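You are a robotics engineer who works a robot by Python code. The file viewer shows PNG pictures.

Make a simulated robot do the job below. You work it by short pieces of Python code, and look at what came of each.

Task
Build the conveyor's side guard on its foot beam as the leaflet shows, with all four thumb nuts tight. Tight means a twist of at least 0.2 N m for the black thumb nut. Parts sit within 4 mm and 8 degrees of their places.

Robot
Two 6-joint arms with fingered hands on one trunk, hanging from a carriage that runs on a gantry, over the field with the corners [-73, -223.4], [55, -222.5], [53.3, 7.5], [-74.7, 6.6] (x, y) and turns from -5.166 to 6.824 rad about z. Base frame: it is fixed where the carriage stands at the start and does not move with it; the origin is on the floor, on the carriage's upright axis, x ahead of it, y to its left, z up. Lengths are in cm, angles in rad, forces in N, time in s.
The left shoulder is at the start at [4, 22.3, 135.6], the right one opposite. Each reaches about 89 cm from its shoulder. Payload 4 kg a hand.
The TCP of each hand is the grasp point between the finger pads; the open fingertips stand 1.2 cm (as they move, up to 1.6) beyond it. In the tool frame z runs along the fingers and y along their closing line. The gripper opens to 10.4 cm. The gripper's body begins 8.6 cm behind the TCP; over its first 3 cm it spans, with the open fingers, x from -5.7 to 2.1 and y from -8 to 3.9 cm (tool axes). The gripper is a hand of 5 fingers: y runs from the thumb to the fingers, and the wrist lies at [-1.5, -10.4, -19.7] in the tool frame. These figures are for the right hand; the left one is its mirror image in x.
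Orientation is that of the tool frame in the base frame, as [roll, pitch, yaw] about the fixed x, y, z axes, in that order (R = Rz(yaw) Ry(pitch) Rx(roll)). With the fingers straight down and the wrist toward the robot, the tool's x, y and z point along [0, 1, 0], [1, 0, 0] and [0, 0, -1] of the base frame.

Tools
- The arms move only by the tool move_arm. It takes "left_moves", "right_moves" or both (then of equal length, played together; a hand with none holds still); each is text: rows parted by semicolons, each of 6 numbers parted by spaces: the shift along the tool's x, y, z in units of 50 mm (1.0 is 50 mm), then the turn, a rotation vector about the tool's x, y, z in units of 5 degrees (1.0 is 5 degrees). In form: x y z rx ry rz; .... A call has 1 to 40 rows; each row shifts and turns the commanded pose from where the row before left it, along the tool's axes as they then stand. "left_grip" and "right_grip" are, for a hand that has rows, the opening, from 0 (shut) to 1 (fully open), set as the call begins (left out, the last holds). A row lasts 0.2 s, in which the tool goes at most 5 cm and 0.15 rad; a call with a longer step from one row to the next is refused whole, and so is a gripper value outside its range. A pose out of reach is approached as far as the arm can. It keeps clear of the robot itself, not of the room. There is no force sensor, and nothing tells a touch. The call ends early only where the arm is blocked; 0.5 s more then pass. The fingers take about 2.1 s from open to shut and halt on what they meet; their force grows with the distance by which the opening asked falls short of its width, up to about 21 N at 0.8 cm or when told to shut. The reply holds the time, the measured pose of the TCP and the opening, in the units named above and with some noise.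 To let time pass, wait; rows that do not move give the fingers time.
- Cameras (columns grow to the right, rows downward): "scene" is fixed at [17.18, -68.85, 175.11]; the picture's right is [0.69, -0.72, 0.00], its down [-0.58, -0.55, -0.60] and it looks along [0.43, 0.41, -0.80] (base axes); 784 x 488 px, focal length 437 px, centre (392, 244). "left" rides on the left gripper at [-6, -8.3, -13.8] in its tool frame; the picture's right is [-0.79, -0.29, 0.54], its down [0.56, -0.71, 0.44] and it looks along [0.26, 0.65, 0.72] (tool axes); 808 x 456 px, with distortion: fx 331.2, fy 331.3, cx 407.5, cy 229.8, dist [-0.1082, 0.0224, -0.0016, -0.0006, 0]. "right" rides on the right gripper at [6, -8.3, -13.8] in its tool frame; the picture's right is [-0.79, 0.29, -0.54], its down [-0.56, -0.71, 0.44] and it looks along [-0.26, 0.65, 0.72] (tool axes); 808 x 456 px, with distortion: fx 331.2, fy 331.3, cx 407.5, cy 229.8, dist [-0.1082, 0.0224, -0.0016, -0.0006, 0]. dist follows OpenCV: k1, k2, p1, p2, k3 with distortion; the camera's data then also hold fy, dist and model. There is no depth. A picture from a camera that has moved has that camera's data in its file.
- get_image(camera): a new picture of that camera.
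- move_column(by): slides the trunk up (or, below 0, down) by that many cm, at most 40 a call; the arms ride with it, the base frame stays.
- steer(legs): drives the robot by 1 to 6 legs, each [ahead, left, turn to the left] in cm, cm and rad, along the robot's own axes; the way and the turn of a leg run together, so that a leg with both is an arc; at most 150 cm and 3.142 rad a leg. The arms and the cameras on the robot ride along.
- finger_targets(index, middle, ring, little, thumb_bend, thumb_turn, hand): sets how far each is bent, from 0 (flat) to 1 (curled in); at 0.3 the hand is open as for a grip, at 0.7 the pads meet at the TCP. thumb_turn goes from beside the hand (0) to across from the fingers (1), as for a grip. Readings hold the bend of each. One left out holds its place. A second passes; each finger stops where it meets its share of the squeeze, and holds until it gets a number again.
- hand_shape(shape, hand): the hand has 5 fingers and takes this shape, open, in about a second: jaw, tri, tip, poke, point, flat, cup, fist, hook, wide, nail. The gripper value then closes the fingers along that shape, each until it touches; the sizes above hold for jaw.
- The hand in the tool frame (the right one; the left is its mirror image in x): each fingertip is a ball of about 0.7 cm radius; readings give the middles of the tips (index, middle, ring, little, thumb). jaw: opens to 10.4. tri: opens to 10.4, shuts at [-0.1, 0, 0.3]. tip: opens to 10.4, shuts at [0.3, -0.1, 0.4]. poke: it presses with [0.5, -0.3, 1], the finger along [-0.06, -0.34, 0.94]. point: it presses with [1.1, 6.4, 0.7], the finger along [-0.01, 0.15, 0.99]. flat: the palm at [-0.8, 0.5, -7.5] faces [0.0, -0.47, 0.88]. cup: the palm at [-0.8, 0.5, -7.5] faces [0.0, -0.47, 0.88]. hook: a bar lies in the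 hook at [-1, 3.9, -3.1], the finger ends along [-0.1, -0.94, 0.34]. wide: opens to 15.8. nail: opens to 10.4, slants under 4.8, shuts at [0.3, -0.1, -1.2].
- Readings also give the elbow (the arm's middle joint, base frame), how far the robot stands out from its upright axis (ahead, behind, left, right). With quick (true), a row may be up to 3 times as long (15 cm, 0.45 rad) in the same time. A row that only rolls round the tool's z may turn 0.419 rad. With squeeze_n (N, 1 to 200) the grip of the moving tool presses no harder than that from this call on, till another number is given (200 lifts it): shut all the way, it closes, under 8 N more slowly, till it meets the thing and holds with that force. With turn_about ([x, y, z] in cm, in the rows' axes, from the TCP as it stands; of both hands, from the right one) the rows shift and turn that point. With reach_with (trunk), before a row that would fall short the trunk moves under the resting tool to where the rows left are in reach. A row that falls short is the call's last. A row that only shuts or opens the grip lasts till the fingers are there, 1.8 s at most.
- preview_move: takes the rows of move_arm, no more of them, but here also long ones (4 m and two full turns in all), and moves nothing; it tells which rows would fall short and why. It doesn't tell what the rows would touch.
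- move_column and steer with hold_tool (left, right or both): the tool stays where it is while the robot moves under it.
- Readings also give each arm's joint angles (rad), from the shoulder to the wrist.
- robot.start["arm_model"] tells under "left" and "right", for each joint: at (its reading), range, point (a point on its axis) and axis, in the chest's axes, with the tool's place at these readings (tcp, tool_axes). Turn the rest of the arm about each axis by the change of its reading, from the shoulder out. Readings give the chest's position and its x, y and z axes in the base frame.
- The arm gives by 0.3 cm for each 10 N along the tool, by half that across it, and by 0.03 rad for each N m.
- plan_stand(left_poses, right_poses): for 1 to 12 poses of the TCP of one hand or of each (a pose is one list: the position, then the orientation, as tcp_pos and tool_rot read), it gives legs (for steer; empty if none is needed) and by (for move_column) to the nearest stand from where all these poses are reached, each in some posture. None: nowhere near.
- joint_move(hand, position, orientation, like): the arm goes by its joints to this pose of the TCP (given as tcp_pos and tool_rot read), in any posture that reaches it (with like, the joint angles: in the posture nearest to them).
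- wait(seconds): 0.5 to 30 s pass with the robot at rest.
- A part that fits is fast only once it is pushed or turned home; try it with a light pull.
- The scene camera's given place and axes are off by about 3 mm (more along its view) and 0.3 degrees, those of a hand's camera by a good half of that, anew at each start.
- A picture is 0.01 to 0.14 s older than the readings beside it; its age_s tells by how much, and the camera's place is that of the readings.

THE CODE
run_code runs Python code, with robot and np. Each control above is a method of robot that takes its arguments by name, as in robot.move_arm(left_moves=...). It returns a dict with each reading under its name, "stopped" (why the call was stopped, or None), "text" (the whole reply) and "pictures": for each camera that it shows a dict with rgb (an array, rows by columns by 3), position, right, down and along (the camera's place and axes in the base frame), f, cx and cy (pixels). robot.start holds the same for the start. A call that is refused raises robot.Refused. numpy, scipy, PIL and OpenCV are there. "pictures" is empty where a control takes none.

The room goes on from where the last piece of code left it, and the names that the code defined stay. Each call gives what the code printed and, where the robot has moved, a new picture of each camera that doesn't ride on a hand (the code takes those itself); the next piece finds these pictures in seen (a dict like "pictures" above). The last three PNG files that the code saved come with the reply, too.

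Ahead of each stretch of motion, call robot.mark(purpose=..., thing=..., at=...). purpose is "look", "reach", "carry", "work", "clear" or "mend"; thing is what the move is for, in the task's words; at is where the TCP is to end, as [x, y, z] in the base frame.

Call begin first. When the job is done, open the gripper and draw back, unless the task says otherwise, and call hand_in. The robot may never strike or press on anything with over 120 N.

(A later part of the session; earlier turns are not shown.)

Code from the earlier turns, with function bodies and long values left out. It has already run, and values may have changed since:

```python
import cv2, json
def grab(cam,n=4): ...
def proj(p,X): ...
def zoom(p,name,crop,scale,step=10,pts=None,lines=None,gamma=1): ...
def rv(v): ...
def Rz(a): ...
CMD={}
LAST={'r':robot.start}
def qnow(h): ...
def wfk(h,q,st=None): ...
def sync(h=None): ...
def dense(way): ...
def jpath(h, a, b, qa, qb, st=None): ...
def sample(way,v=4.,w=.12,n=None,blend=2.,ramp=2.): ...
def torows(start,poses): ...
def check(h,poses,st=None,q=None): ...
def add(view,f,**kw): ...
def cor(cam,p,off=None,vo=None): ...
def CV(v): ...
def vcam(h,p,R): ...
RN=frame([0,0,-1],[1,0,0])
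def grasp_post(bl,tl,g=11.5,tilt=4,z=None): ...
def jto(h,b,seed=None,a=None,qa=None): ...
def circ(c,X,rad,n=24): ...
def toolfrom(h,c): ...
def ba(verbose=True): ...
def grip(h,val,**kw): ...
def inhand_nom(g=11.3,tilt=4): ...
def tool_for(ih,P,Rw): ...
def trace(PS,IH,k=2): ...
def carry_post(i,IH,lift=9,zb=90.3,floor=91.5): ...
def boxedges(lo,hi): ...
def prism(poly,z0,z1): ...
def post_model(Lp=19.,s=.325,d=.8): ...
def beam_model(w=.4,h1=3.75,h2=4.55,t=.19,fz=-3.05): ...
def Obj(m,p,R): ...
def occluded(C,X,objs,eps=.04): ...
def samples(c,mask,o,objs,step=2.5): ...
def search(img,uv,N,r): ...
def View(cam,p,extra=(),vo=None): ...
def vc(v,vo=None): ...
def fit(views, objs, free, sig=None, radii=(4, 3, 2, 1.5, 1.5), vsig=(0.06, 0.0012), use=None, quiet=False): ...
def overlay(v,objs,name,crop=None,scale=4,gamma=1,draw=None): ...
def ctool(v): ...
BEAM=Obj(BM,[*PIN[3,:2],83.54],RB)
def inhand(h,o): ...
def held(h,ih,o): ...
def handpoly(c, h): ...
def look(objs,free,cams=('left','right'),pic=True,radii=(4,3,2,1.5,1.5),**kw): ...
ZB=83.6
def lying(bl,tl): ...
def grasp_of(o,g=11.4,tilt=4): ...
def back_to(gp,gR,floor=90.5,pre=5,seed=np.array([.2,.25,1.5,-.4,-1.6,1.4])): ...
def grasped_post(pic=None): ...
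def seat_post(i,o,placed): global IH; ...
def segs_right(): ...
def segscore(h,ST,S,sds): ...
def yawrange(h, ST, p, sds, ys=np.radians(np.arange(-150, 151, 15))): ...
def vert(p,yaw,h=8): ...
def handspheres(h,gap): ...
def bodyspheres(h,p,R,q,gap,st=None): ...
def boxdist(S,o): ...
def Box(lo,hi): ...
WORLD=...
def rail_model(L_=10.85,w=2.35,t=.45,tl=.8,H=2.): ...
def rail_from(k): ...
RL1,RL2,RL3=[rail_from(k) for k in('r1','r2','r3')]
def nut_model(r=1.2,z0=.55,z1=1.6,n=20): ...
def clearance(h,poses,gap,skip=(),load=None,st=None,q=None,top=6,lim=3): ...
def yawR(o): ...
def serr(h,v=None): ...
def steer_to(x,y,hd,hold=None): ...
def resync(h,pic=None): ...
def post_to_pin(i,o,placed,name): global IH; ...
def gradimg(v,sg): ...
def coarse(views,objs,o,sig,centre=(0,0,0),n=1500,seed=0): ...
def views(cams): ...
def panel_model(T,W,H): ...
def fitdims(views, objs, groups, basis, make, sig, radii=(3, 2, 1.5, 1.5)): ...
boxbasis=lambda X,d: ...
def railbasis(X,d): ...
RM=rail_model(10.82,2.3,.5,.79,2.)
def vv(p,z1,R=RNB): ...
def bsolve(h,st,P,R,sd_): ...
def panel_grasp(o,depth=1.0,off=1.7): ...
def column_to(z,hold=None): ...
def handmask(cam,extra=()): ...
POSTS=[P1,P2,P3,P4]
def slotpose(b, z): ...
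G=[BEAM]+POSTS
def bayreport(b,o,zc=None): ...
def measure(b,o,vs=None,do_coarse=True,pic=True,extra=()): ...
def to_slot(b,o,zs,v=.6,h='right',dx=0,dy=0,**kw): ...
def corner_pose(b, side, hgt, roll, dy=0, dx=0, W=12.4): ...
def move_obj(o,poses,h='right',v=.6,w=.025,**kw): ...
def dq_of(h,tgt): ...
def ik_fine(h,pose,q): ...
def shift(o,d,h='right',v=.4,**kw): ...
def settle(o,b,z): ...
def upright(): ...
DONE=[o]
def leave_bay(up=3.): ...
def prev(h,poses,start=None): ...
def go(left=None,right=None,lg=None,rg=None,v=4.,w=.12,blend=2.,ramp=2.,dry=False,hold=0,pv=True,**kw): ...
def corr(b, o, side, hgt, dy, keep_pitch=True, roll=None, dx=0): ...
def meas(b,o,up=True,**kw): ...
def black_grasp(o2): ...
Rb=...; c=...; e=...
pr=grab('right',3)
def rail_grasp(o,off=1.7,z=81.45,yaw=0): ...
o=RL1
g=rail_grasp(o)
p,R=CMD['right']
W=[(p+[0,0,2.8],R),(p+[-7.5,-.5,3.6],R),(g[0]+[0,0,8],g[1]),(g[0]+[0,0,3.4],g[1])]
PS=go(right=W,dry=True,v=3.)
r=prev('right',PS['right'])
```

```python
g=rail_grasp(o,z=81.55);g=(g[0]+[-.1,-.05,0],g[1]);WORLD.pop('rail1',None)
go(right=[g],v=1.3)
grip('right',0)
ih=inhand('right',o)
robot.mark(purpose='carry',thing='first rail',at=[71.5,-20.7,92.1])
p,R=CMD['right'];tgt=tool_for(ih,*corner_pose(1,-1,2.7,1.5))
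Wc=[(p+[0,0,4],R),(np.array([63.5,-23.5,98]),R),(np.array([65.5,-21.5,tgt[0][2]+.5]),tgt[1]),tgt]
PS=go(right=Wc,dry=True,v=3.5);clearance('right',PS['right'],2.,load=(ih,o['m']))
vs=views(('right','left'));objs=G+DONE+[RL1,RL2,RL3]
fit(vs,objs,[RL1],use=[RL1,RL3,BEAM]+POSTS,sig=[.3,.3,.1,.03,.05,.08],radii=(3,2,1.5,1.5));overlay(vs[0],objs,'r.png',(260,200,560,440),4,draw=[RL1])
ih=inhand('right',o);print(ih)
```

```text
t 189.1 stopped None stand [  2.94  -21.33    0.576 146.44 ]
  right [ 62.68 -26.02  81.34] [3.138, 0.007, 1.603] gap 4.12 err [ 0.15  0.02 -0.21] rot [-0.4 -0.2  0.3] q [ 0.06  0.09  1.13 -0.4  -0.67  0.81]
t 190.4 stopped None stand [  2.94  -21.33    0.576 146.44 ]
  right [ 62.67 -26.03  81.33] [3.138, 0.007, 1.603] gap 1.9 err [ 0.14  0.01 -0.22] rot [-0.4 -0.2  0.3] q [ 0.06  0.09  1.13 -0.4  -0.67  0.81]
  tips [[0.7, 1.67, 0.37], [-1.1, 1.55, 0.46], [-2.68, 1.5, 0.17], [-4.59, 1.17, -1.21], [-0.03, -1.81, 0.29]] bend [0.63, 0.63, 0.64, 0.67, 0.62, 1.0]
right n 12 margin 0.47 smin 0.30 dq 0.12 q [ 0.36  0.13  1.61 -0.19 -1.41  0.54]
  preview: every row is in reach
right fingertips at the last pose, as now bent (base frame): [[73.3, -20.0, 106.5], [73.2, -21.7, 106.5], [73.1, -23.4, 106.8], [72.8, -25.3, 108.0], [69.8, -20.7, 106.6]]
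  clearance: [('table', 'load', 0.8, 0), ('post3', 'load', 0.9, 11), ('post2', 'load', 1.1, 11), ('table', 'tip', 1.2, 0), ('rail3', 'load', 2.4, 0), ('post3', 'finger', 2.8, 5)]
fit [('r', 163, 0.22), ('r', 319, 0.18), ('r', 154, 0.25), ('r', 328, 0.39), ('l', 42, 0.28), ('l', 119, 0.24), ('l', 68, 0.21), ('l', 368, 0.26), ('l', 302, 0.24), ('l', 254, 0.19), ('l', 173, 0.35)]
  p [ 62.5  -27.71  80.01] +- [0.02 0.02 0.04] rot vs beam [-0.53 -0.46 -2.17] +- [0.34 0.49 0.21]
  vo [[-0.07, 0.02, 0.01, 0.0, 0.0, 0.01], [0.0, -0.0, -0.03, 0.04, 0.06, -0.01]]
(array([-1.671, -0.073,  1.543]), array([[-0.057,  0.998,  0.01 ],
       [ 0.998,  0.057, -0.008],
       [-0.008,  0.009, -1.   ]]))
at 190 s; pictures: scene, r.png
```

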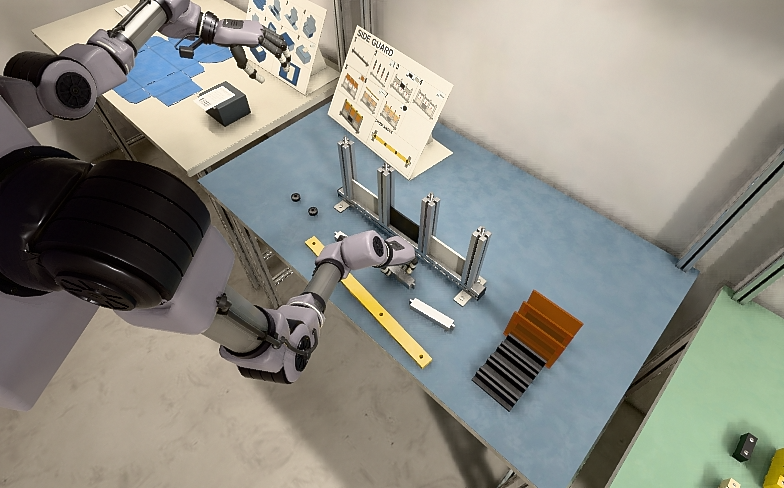

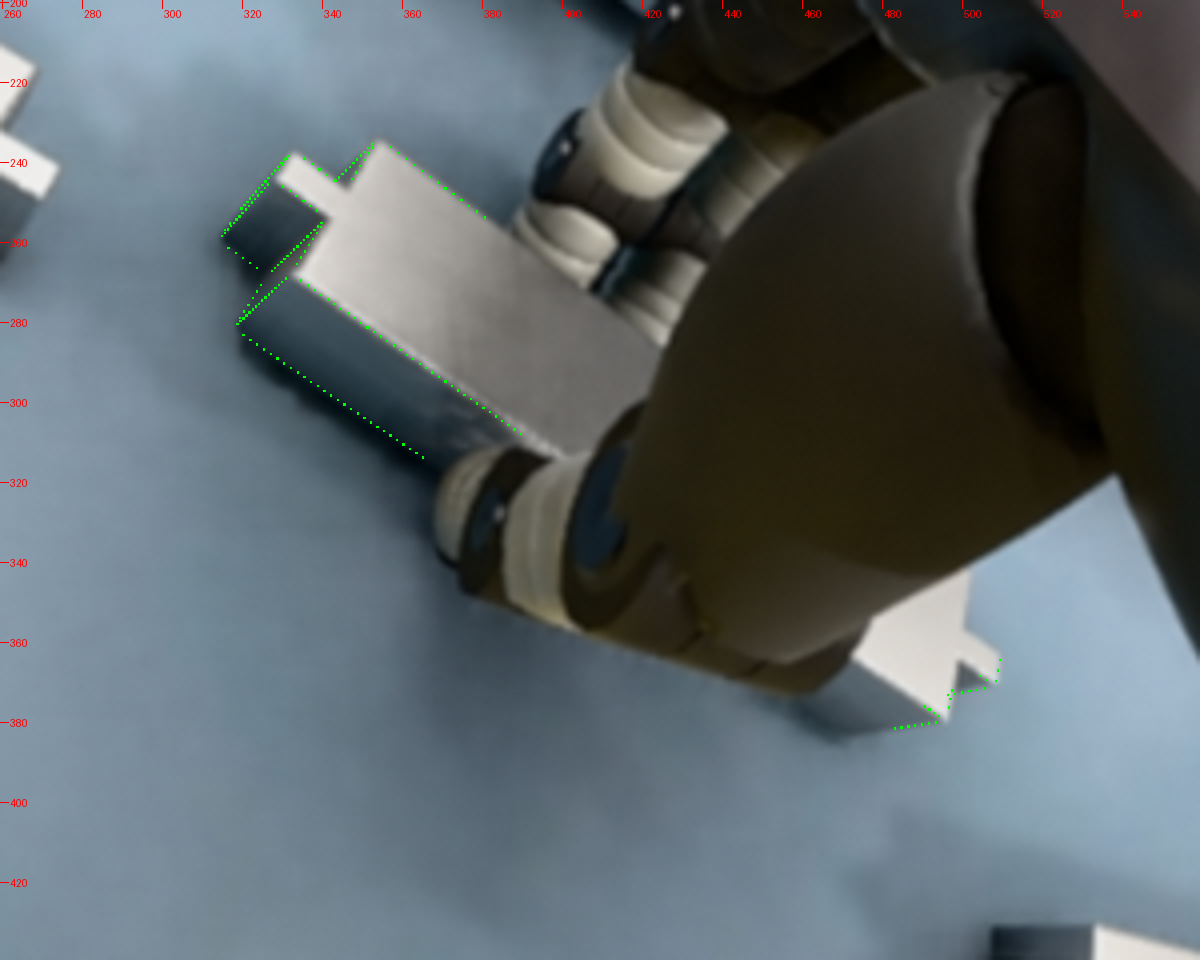

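```python
upright();p,R=CMD['right'];tgt=tool_for(ih,*corner_pose(1,-1,2.8,1.5))
Wc=[(p+[0,0,4],R),(np.array([63.2,-23.5,98]),R),(np.array([65.3,-21.5,tgt[0][2]+.5]),tgt[1]),tgt]
PS=go(right=Wc,dry=True,v=3.5);clearance('right',PS['right'],2.,load=(ih,o['m']))
go(right=Wc,v=3.5);held('right',ih,o)
vs,e=meas(1,o)
```

```text
right n 12 margin 0.47 smin 0.30 dq 0.13 q [ 0.36  0.15  1.62 -0.12 -1.4   0.5 ]
  preview: every row is in reach
right fingertips at the last pose, as now bent (base frame): [[73.3, -19.9, 106.6], [73.3, -21.6, 106.6], [73.3, -23.3, 106.8], [73.2, -25.2, 108.0], [69.9, -20.8, 106.7]]
  clearance: [('table', 'load', 0.8, 0), ('post3', 'load', 0.9, 11), ('table', 'tip', 1.2, 0), ('post2', 'load', 1.2, 11), ('rail3', 'load', 2.5, 0)]
t 193.3 stopped None stand [  2.93  -21.33    0.576 146.44 ]
  right [ 71.73 -20.68 107.11] [-3.135, -0.034, 1.638] gap 1.63 err [ 0.28  0.12 -0.05] rot [-0.1  0.   0.1] q [ 0.36  0.15  1.62 -0.12 -1.4   0.49]
  coarse [0.1  0.01 0.09] [ 1.2  0.9 -0.3]
fit [('l', 43, 0.16), ('l', 85, 0.16), ('l', 318, 0.26), ('l', 258, 0.17), ('r', 160, 0.32), ('r', 71, 0.16), ('r', 338, 0.4), ('r', 367, 0.22)]
  p [ 71.52 -22.3  105.69] +- [0.03 0.03 0.04] rot vs beam [ 3.04  0.11 -0.61] +- [0.34 0.5  0.2 ]
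  p [ 71.4  -15.41  83.58] +- [0.02 0.02 0.03] rot vs beam [-0.12 -0.   -0.29] +- [0.07 0.1  0.35]
  p [ 71.55 -29.4   83.6 ] +- [0.03 0.03 0.03] rot vs beam [0.2  0.02 0.07] +- [0.18 0.1  0.31]
  vo [[-0.02, 0.02, -0.01, 0.03, 0.02, -0.03], [-0.0, -0.0, 0.02, 0.01, -0.01, -0.02]]
  corners vs slots (across, along, height): left [0.133 0.06  3.433] right [-0.048  0.185  2.761]
at 193 s; pictures: scene, l.png, r.png
```

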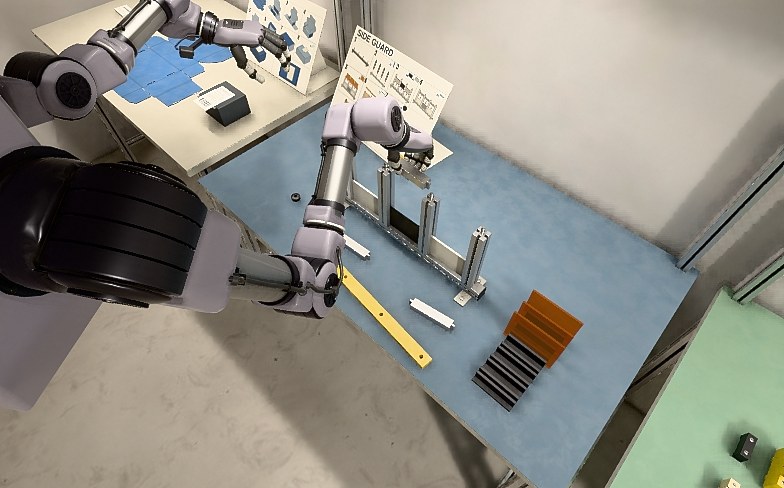

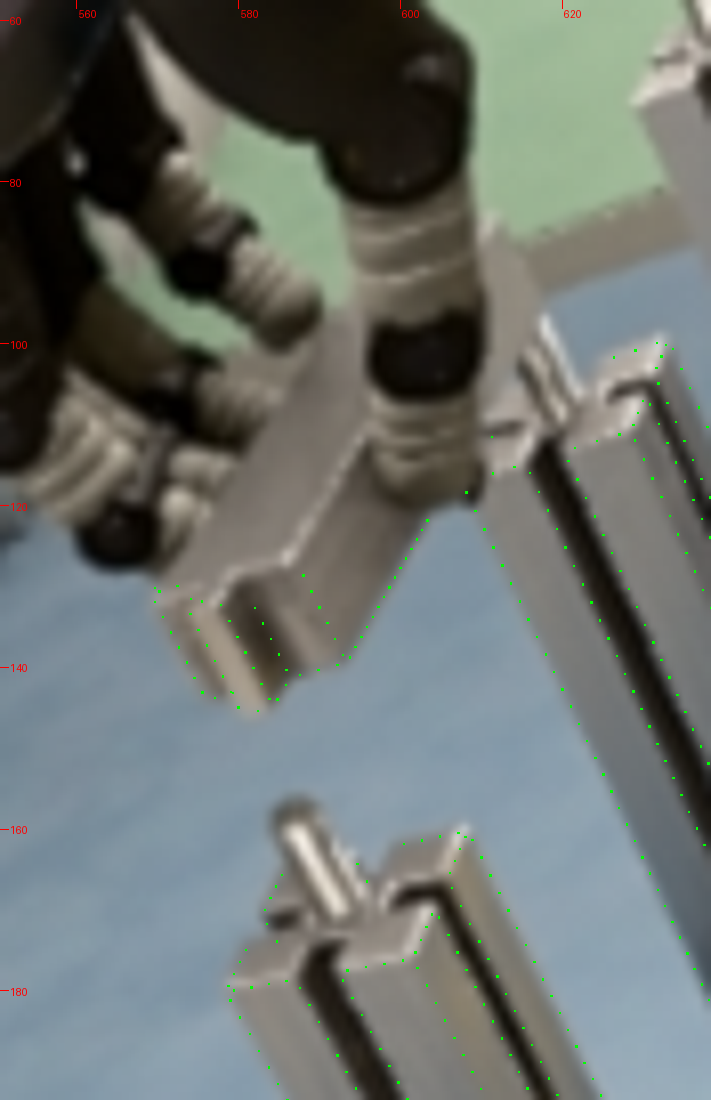

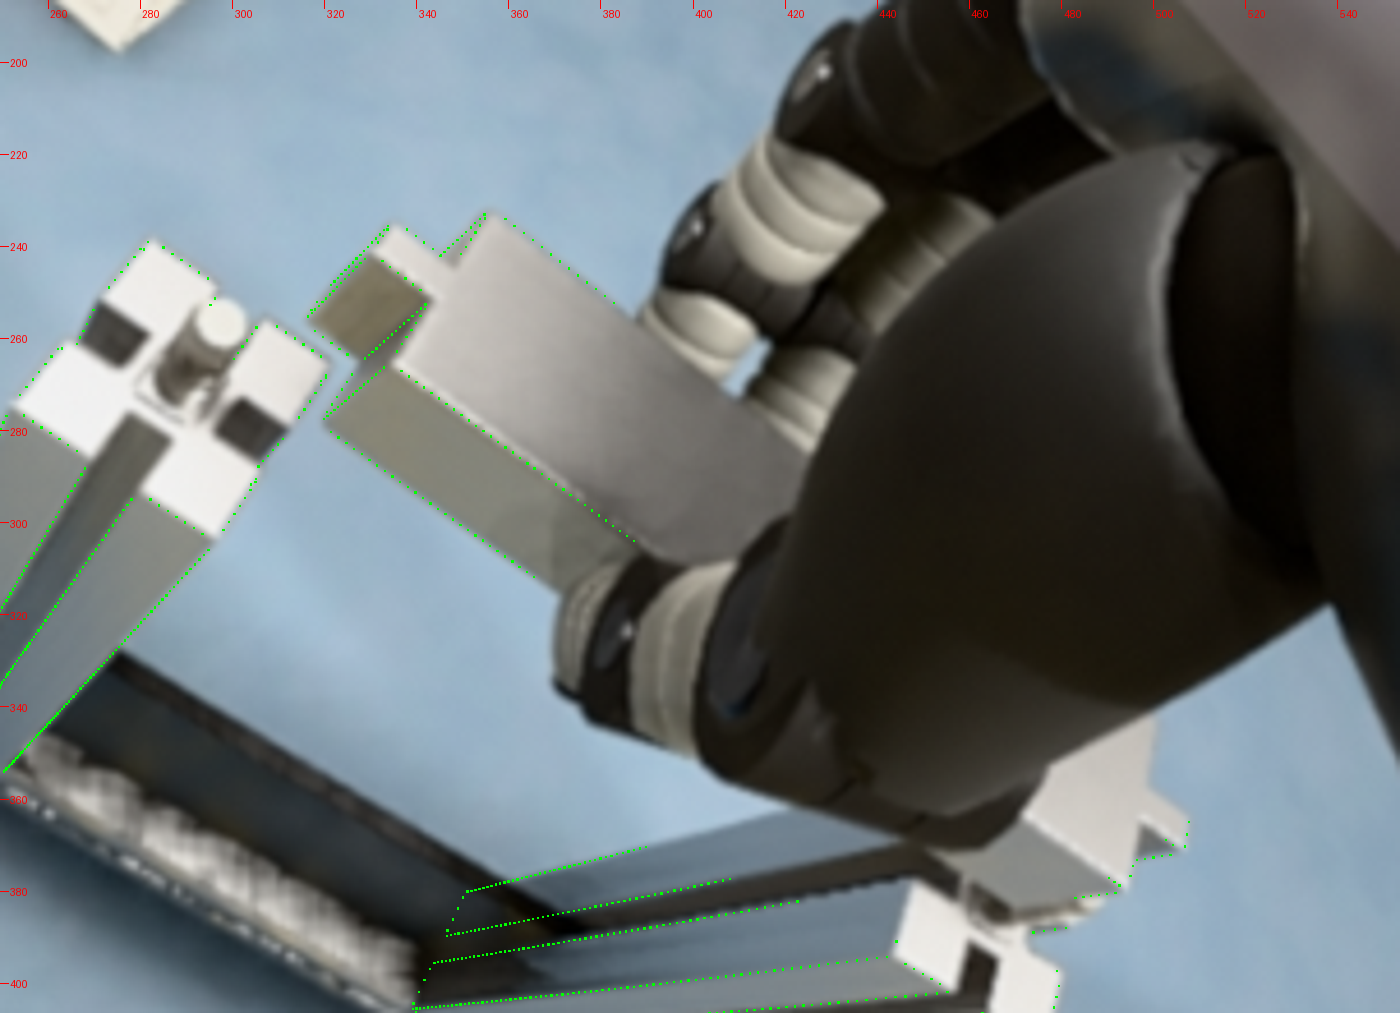

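```python
m=vs[1]['mask'];im=vs[1]['p']['rgb'].copy();im[~m.astype(bool)]=im[~m.astype(bool)]//2+np.array([100,0,0],np.uint8)
zoom(dict(rgb=im),'r.png',(300,150,620,456),4,20)
```

```text
at 193 s; pictures: r.png
```

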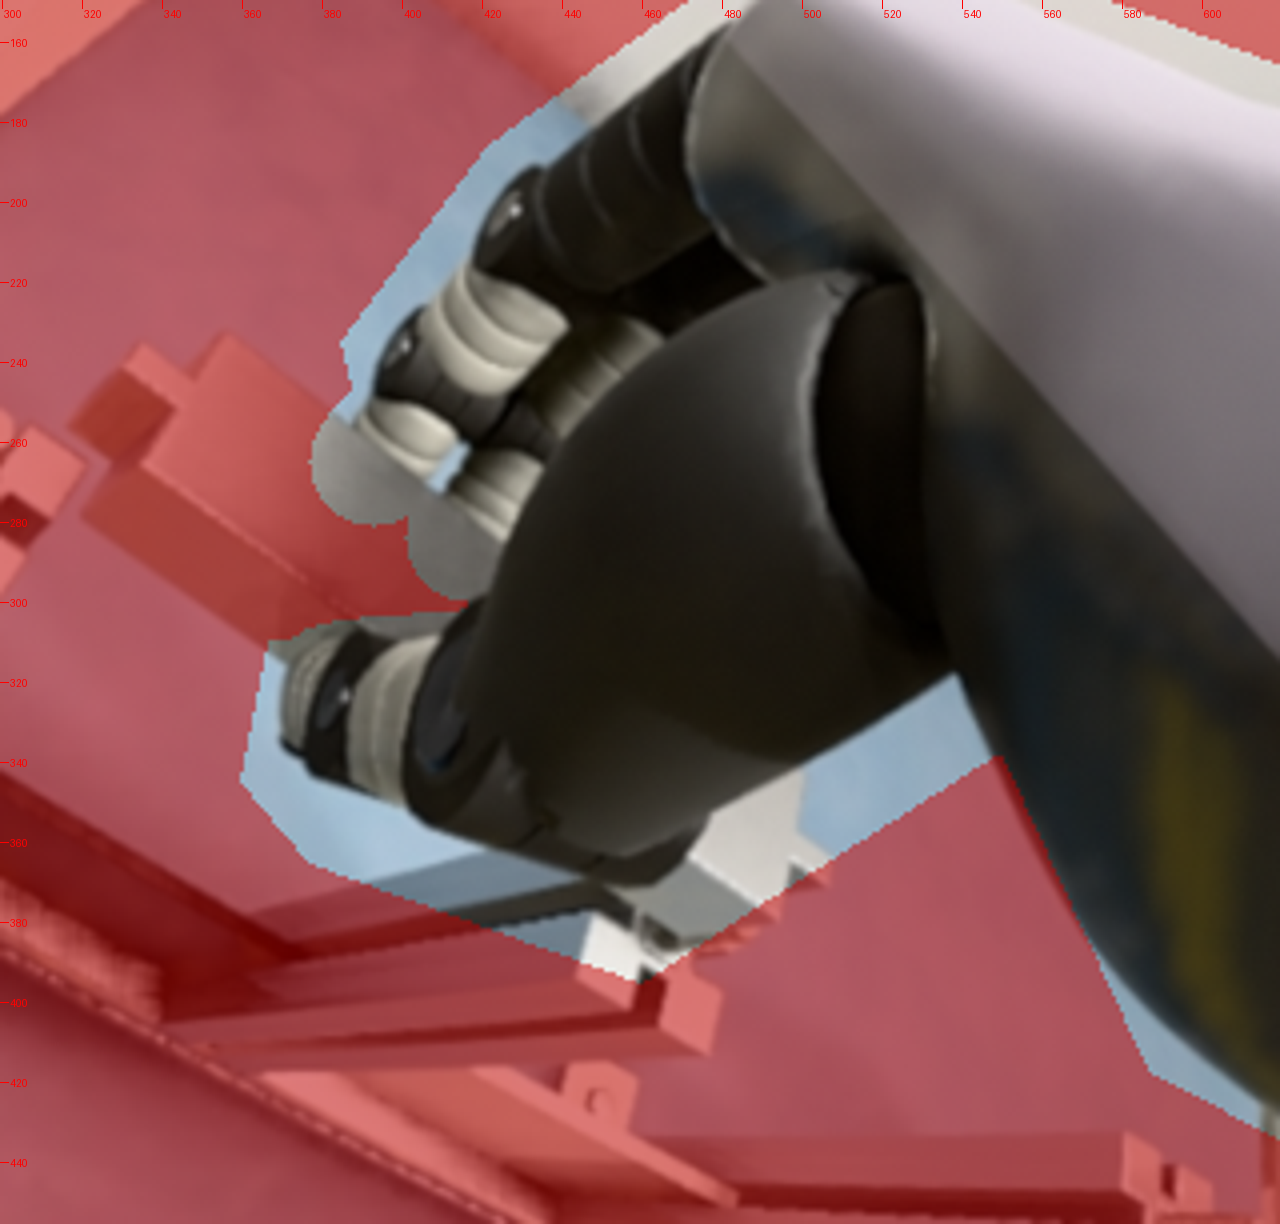

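```python
TIGHT=np.array([[484,150],[440,184],[428,188],[414,208],[398,224],[389,242],[384,256],[408,275],[422,290],[410,301],[380,302],[366,318],[366,338],[402,358],[450,374],[466,374],[479,357],[537,322],[575,398],[615,434],[808,456],[808,150],[600,120]],np.int32)
_views=views
def spheremask(c,h,shape,pad=.15):
    m=np.zeros(shape,np.uint8);S,nm=bodyspheres(h,*CMD[h],qnow(h),LAST['r'][h+'_finger_gap'])
    for s in S:
        d=s[:3]-c['position'];dz=d@c['along']
        if dz>3 and dz/np.linalg.norm(d)>.5:
            u=proj(c,s[:3]);u=np.ravel(u);cv2.circle(m,(int(u[0]),int(u[1])),int(np.ceil((s[3]+pad)*c['f']/dz)),1,-1)
    return m
def views(cams,tight=True):
    vs=_views(cams)
    if tight:
        for v in vs:
            if v['cam']=='right' and LAST['r']['right_finger_gap']<2.1:
                m=np.zeros(v['mask'].shape,np.uint8);cv2.fillPoly(m,[TIGHT],1)
                if LAST['r']['right_finger_gap']<1: cv2.fillPoly(m,[np.array([[384,256],[380,270],[395,290],[378,294],[370,320],[420,320]],np.int32)],1)
                v['mask']=m
            if v['cam']=='left': v['mask']=np.maximum(handmask('left',()),spheremask(vc(v),'right',v['mask'].shape))
    return vs
vs,e=meas(1,o)
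```

```text
coarse [-0.01 -0.04 -0.06] [-0.1 -0.7  0. ]
fit [('l', 70, 0.27), ('l', 86, 0.17), ('l', 319, 0.26), ('l', 261, 0.18), ('r', 193, 0.28), ('r', 71, 0.17), ('r', 338, 0.39), ('r', 411, 0.22)]
  p [ 71.51 -22.3  105.67] +- [0.03 0.03 0.04] rot vs beam [ 3.1   0.24 -0.65] +- [0.3  0.45 0.18]
  p [ 71.4  -15.41  83.58] +- [0.02 0.02 0.03] rot vs beam [-0.11 -0.   -0.28] +- [0.07 0.1  0.35]
  p [ 71.55 -29.4   83.6 ] +- [0.03 0.03 0.03] rot vs beam [0.17 0.01 0.05] +- [0.15 0.1  0.31]
  vo [[-0.03, 0.01, -0.02, 0.03, 0.02, -0.03], [-0.01, 0.01, 0.03, 0.0, -0.01, -0.02]]
  corners vs slots (across, along, height): left [0.135 0.055 3.417] right [-0.053  0.172  2.732]
at 193 s; pictures: l.png, r.png
```

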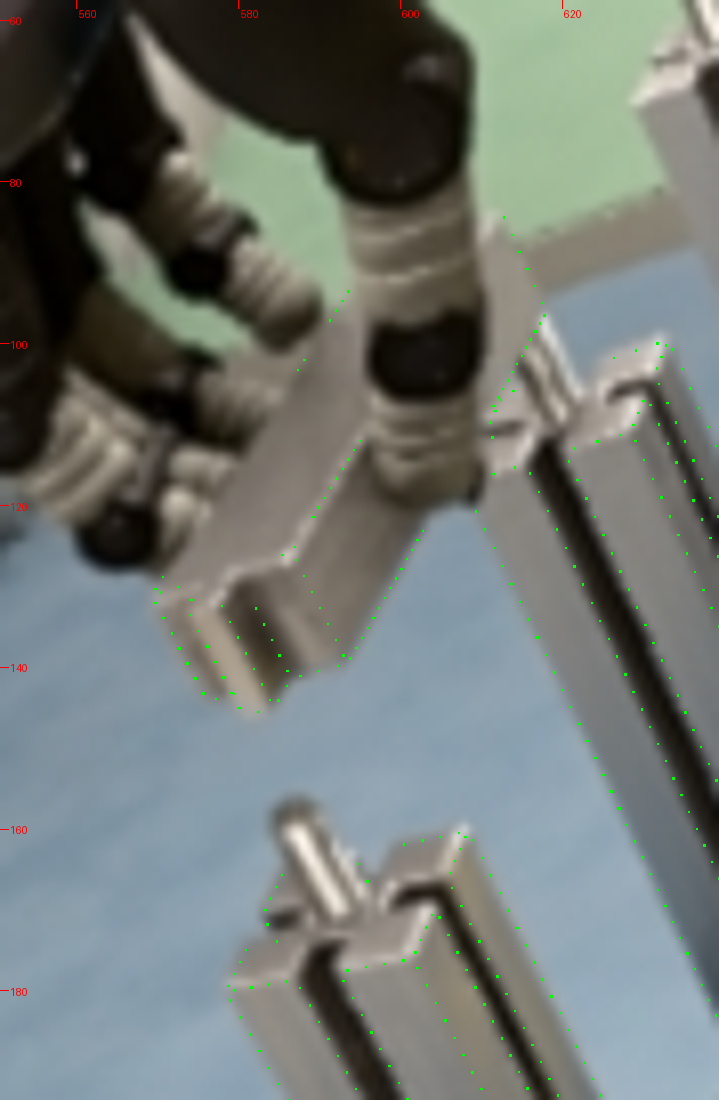

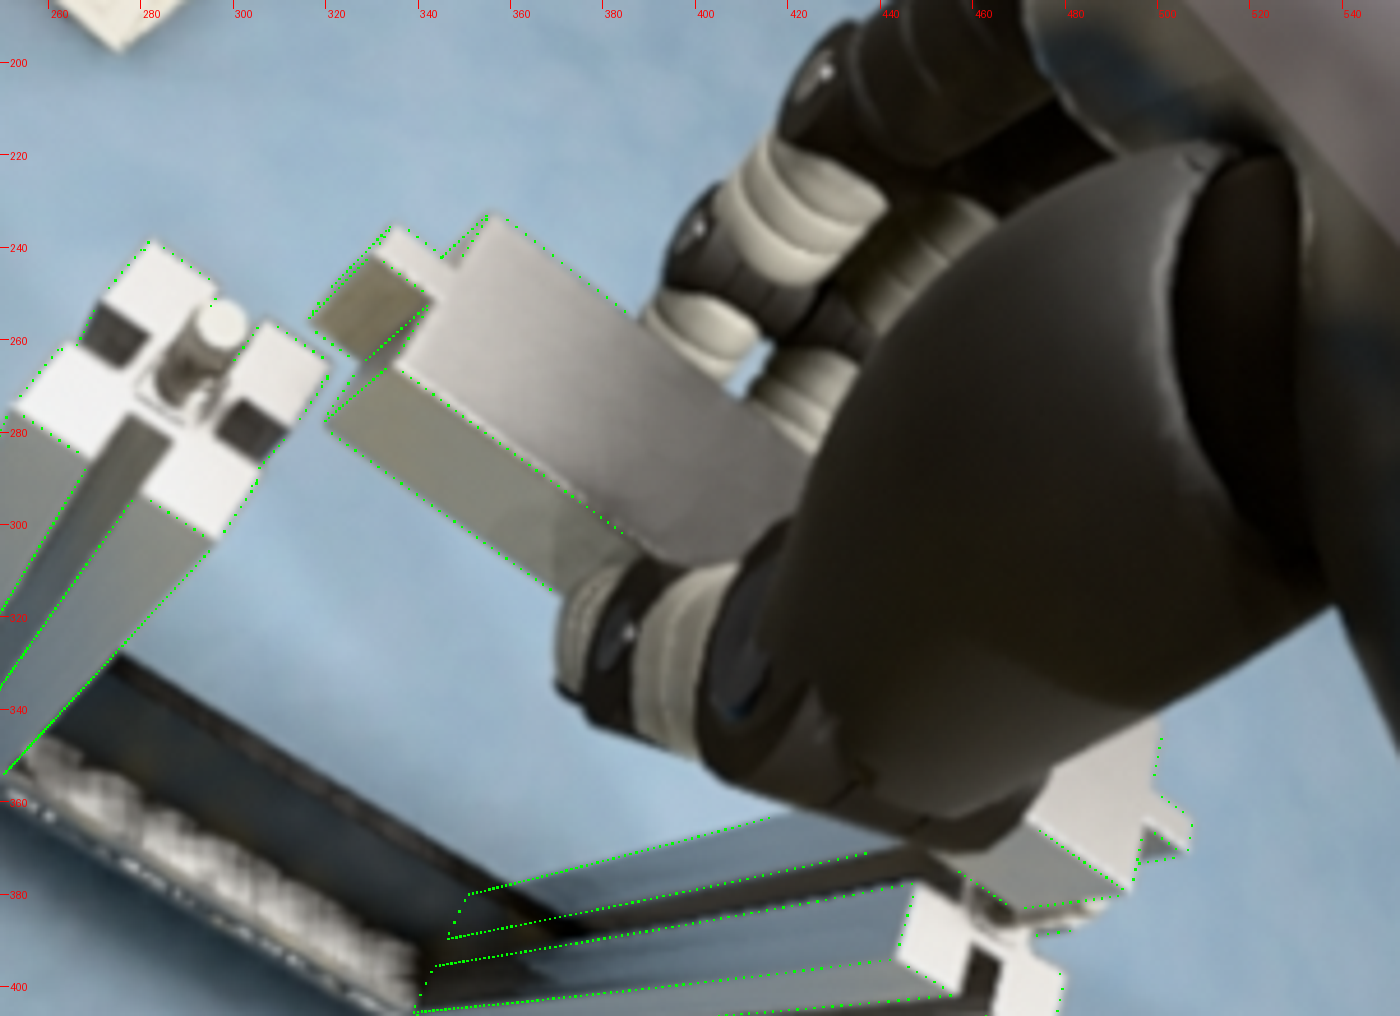

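```python
move_obj(o,[corner_pose(1,-1,1.4,3.3,dy=.2),corner_pose(1,-1,.25,3.3,dy=.2)],v=.7)
vs,e=meas(1,o)
```

```text
t 194.8 stopped None stand [  2.93  -21.33    0.576 146.44 ]
  right [ 71.59 -20.67 104.62] [-3.137, -0.035, 1.652] gap 1.63 err [ 0.2   0.06 -0.09] rot [-0.2  0.2  0.1] q [ 0.34  0.15  1.57 -0.12 -1.32  0.5 ]
  coarse [-0.07 -0.04 -0.05] [-0.  -0.9  0. ]
fit [('l', 71, 0.35), ('l', 84, 0.14), ('l', 321, 0.26), ('l', 241, 0.17), ('r', 194, 0.25), ('r', 74, 0.17), ('r', 337, 0.36), ('r', 431, 0.23)]
  p [ 71.5  -22.23 103.1 ] +- [0.03 0.03 0.04] rot vs beam [ 3.19 -0.01  0.1 ] +- [0.3  0.43 0.18]
  p [ 71.4  -15.41  83.58] +- [0.02 0.02 0.03] rot vs beam [-0.08  0.   -0.37] +- [0.07 0.09 0.35]
  p [ 71.54 -29.4   83.6 ] +- [0.03 0.03 0.03] rot vs beam [ 0.18 -0.02 -0.04] +- [0.16 0.1  0.28]
  vo [[-0.01, 0.01, -0.02, 0.02, 0.02, -0.04], [0.01, -0.05, 0.02, -0.01, -0.0, -0.02]]
  corners vs slots (across, along, height): left [0.046 0.146 0.861] right [0.033 0.233 0.152]
at 195 s; pictures: scene, l.png, r.png
```

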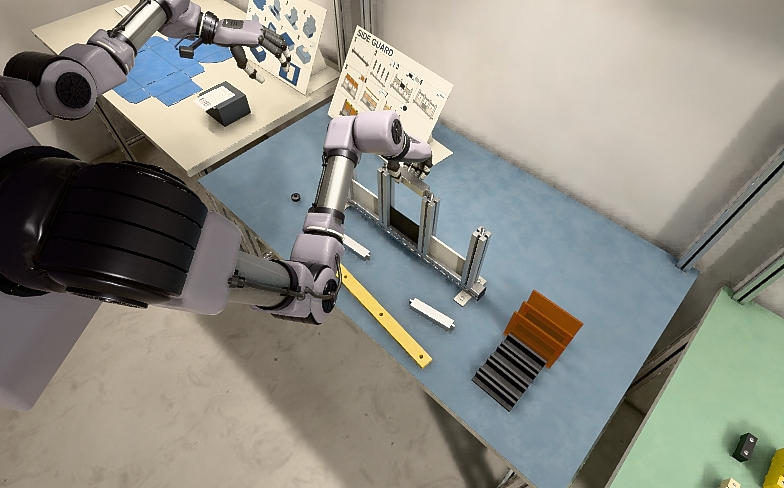

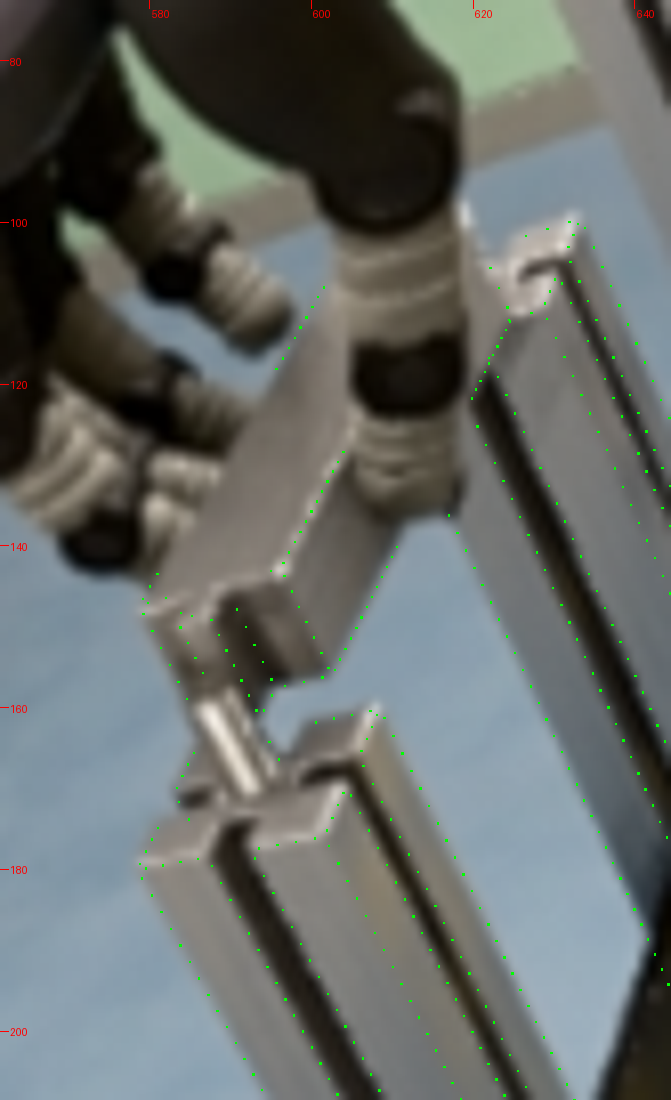

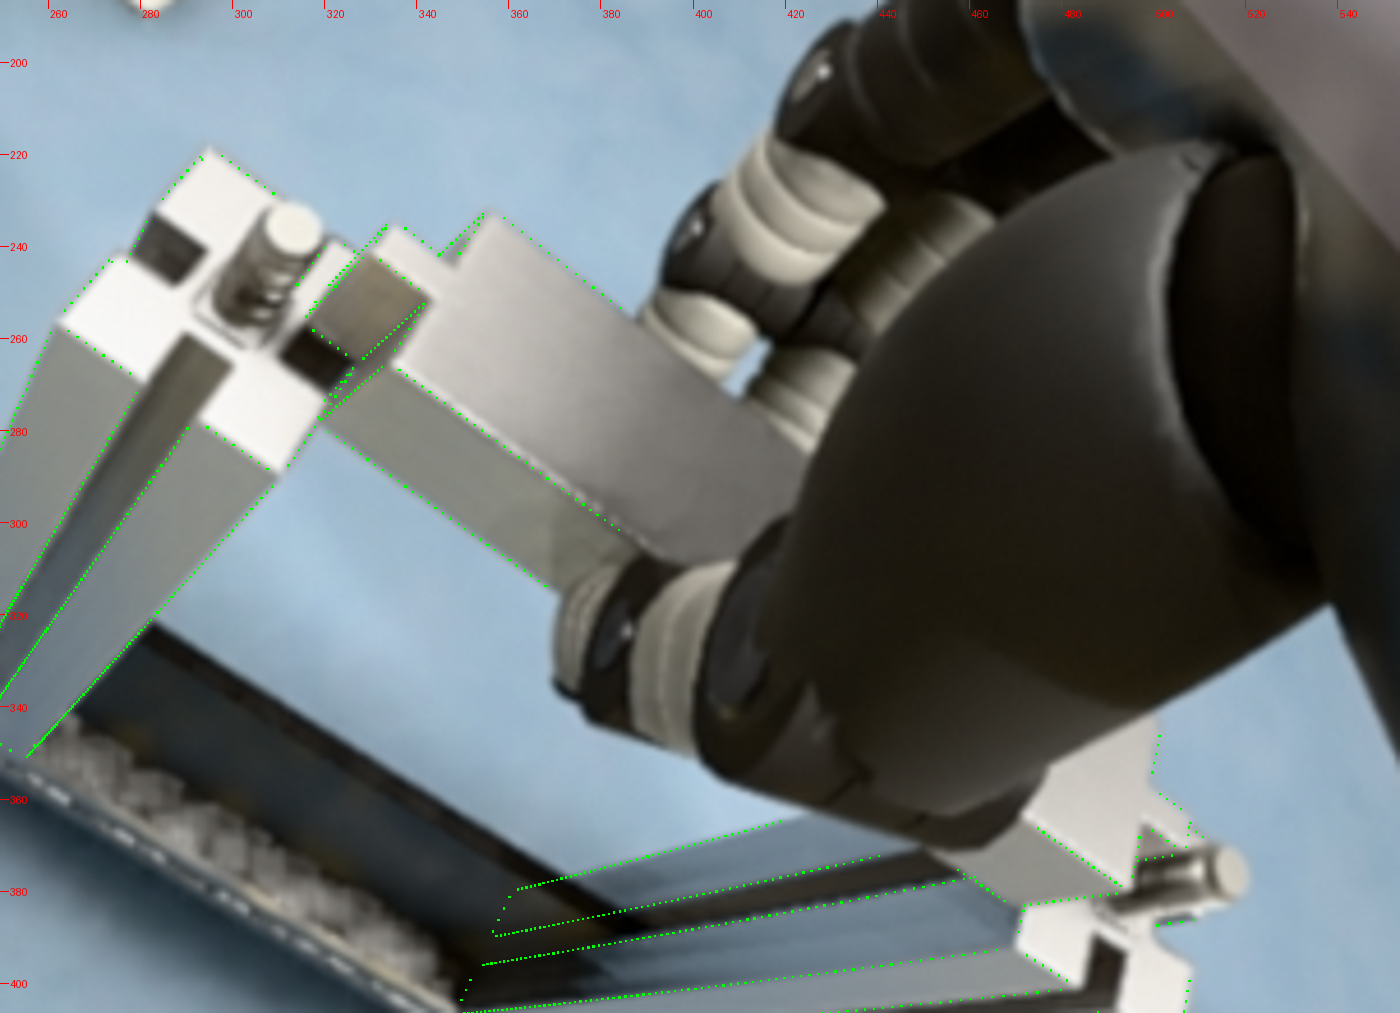

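```python
def dip(b,o,e,dx=0,left_h=.2,pic=True):
    p,R=CMD['right'];ih=inhand('right',o);dz=e[0,2]-left_h
    go(right=[(p+[dx,0,-min(.35,dz*.6)],R),(p+[dx,-e[1,1]-.03,-dz],R)],v=.3,blend=.1);held('right',ih,o)
    return meas(b,o,do_coarse=False,pic=pic)
vs,e=dip(1,o,e,-.03)
```

```text
t 196.1 stopped None stand [  2.97  -21.32    0.576 146.45 ]
  right [ 71.69 -20.9  103.99] [-3.141, -0.035, 1.651] gap 1.65 err [ 0.33  0.09 -0.06] rot [-0.2 -0.1  0.1] q [ 0.33  0.15  1.57 -0.12 -1.31  0.5 ]
fit [('l', 68, 0.66), ('l', 85, 0.17), ('l', 325, 0.25), ('l', 242, 0.17), ('r', 161, 0.36), ('r', 74, 0.18), ('r', 346, 0.38), ('r', 421, 0.25)]
  p [ 71.61 -22.5  102.41] +- [0.03 0.03 0.05] rot vs beam [ 1.3   0.28 -0.67] +- [0.35 0.57 0.21]
  p [ 71.4  -15.42  83.58] +- [0.02 0.02 0.03] rot vs beam [-0.14  0.02 -0.44] +- [0.07 0.09 0.34]
  p [ 71.55 -29.41  83.61] +- [0.02 0.03 0.03] rot vs beam [ 0.82 -0.05  0.04] +- [0.16 0.1  0.28]
  vo [[-0.02, 0.02, -0.0, 0.04, 0.01, -0.03], [-0.02, 0.06, -0.0, 0.05, -0.0, 0.01]]
  corners vs slots (across, along, height): left [ 0.225 -0.126 -0.026] right [ 0.052  0.176 -0.343]
at 196 s; pictures: scene, l.png, r.png
```

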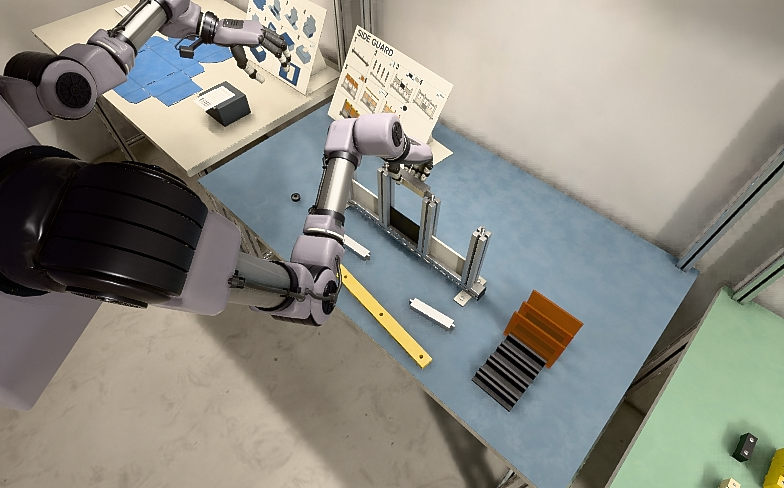

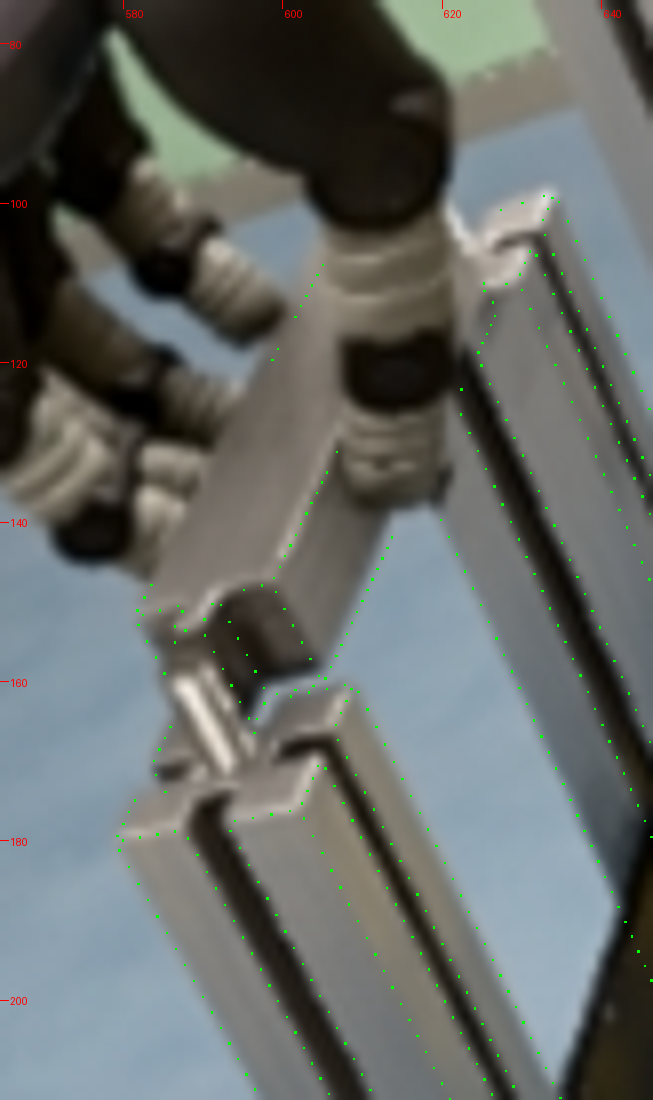

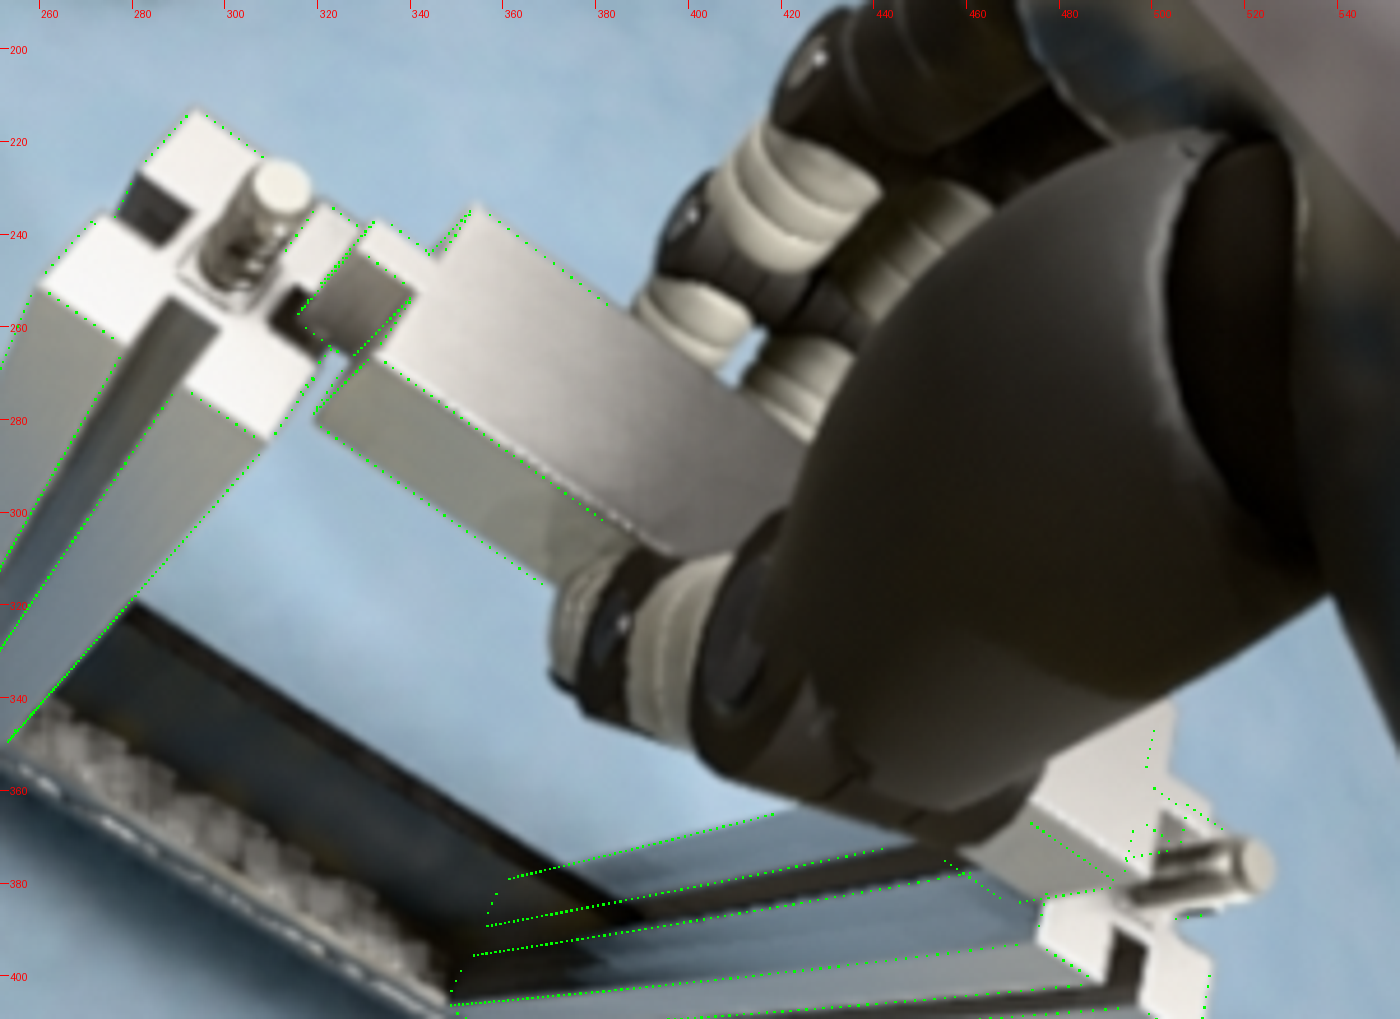

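```python
coarse(vs,G+[o],o,[.1,.1,.15,.03,.02,.02],(0,1.7,1),n=1500)
vs,e=meas(1,o,up=False,vs=vs,do_coarse=False);print(LAST['r']['right_fingertips'])
```

```text
coarse [-0.04 -0.02  0.22] [-2.1 -1.1  0.2]
fit [('l', 55, 0.43), ('l', 85, 0.16), ('l', 323, 0.25), ('l', 243, 0.17), ('r', 192, 0.19), ('r', 74, 0.17), ('r', 346, 0.38), ('r', 424, 0.24)]
  p [ 71.53 -22.5  102.77] +- [0.03 0.03 0.04] rot vs beam [-0.13  0.14 -0.04] +- [0.33 0.43 0.2 ]
  p [ 71.4  -15.42  83.58] +- [0.02 0.02 0.03] rot vs beam [-0.14  0.05 -0.45] +- [0.07 0.09 0.34]
  p [ 71.55 -29.41  83.6 ] +- [0.02 0.03 0.03] rot vs beam [ 0.87 -0.04  0.02] +- [0.16 0.1  0.28]
  vo [[-0.02, 0.01, -0.01, 0.04, 0.02, -0.02], [-0.02, 0.06, -0.0, 0.05, -0.0, 0.01]]
  corners vs slots (across, along, height): left [ 0.078 -0.126  0.174] right [0.037 0.197 0.171]
[[0.7, 1.67, 0.37], [-1.1, 1.55, 0.46], [-2.73, 1.48, 0.03], [-4.6, 1.06, -1.23], [-0.03, -1.67, 0.26]]
at 196 s; pictures: l.png, r.png
```

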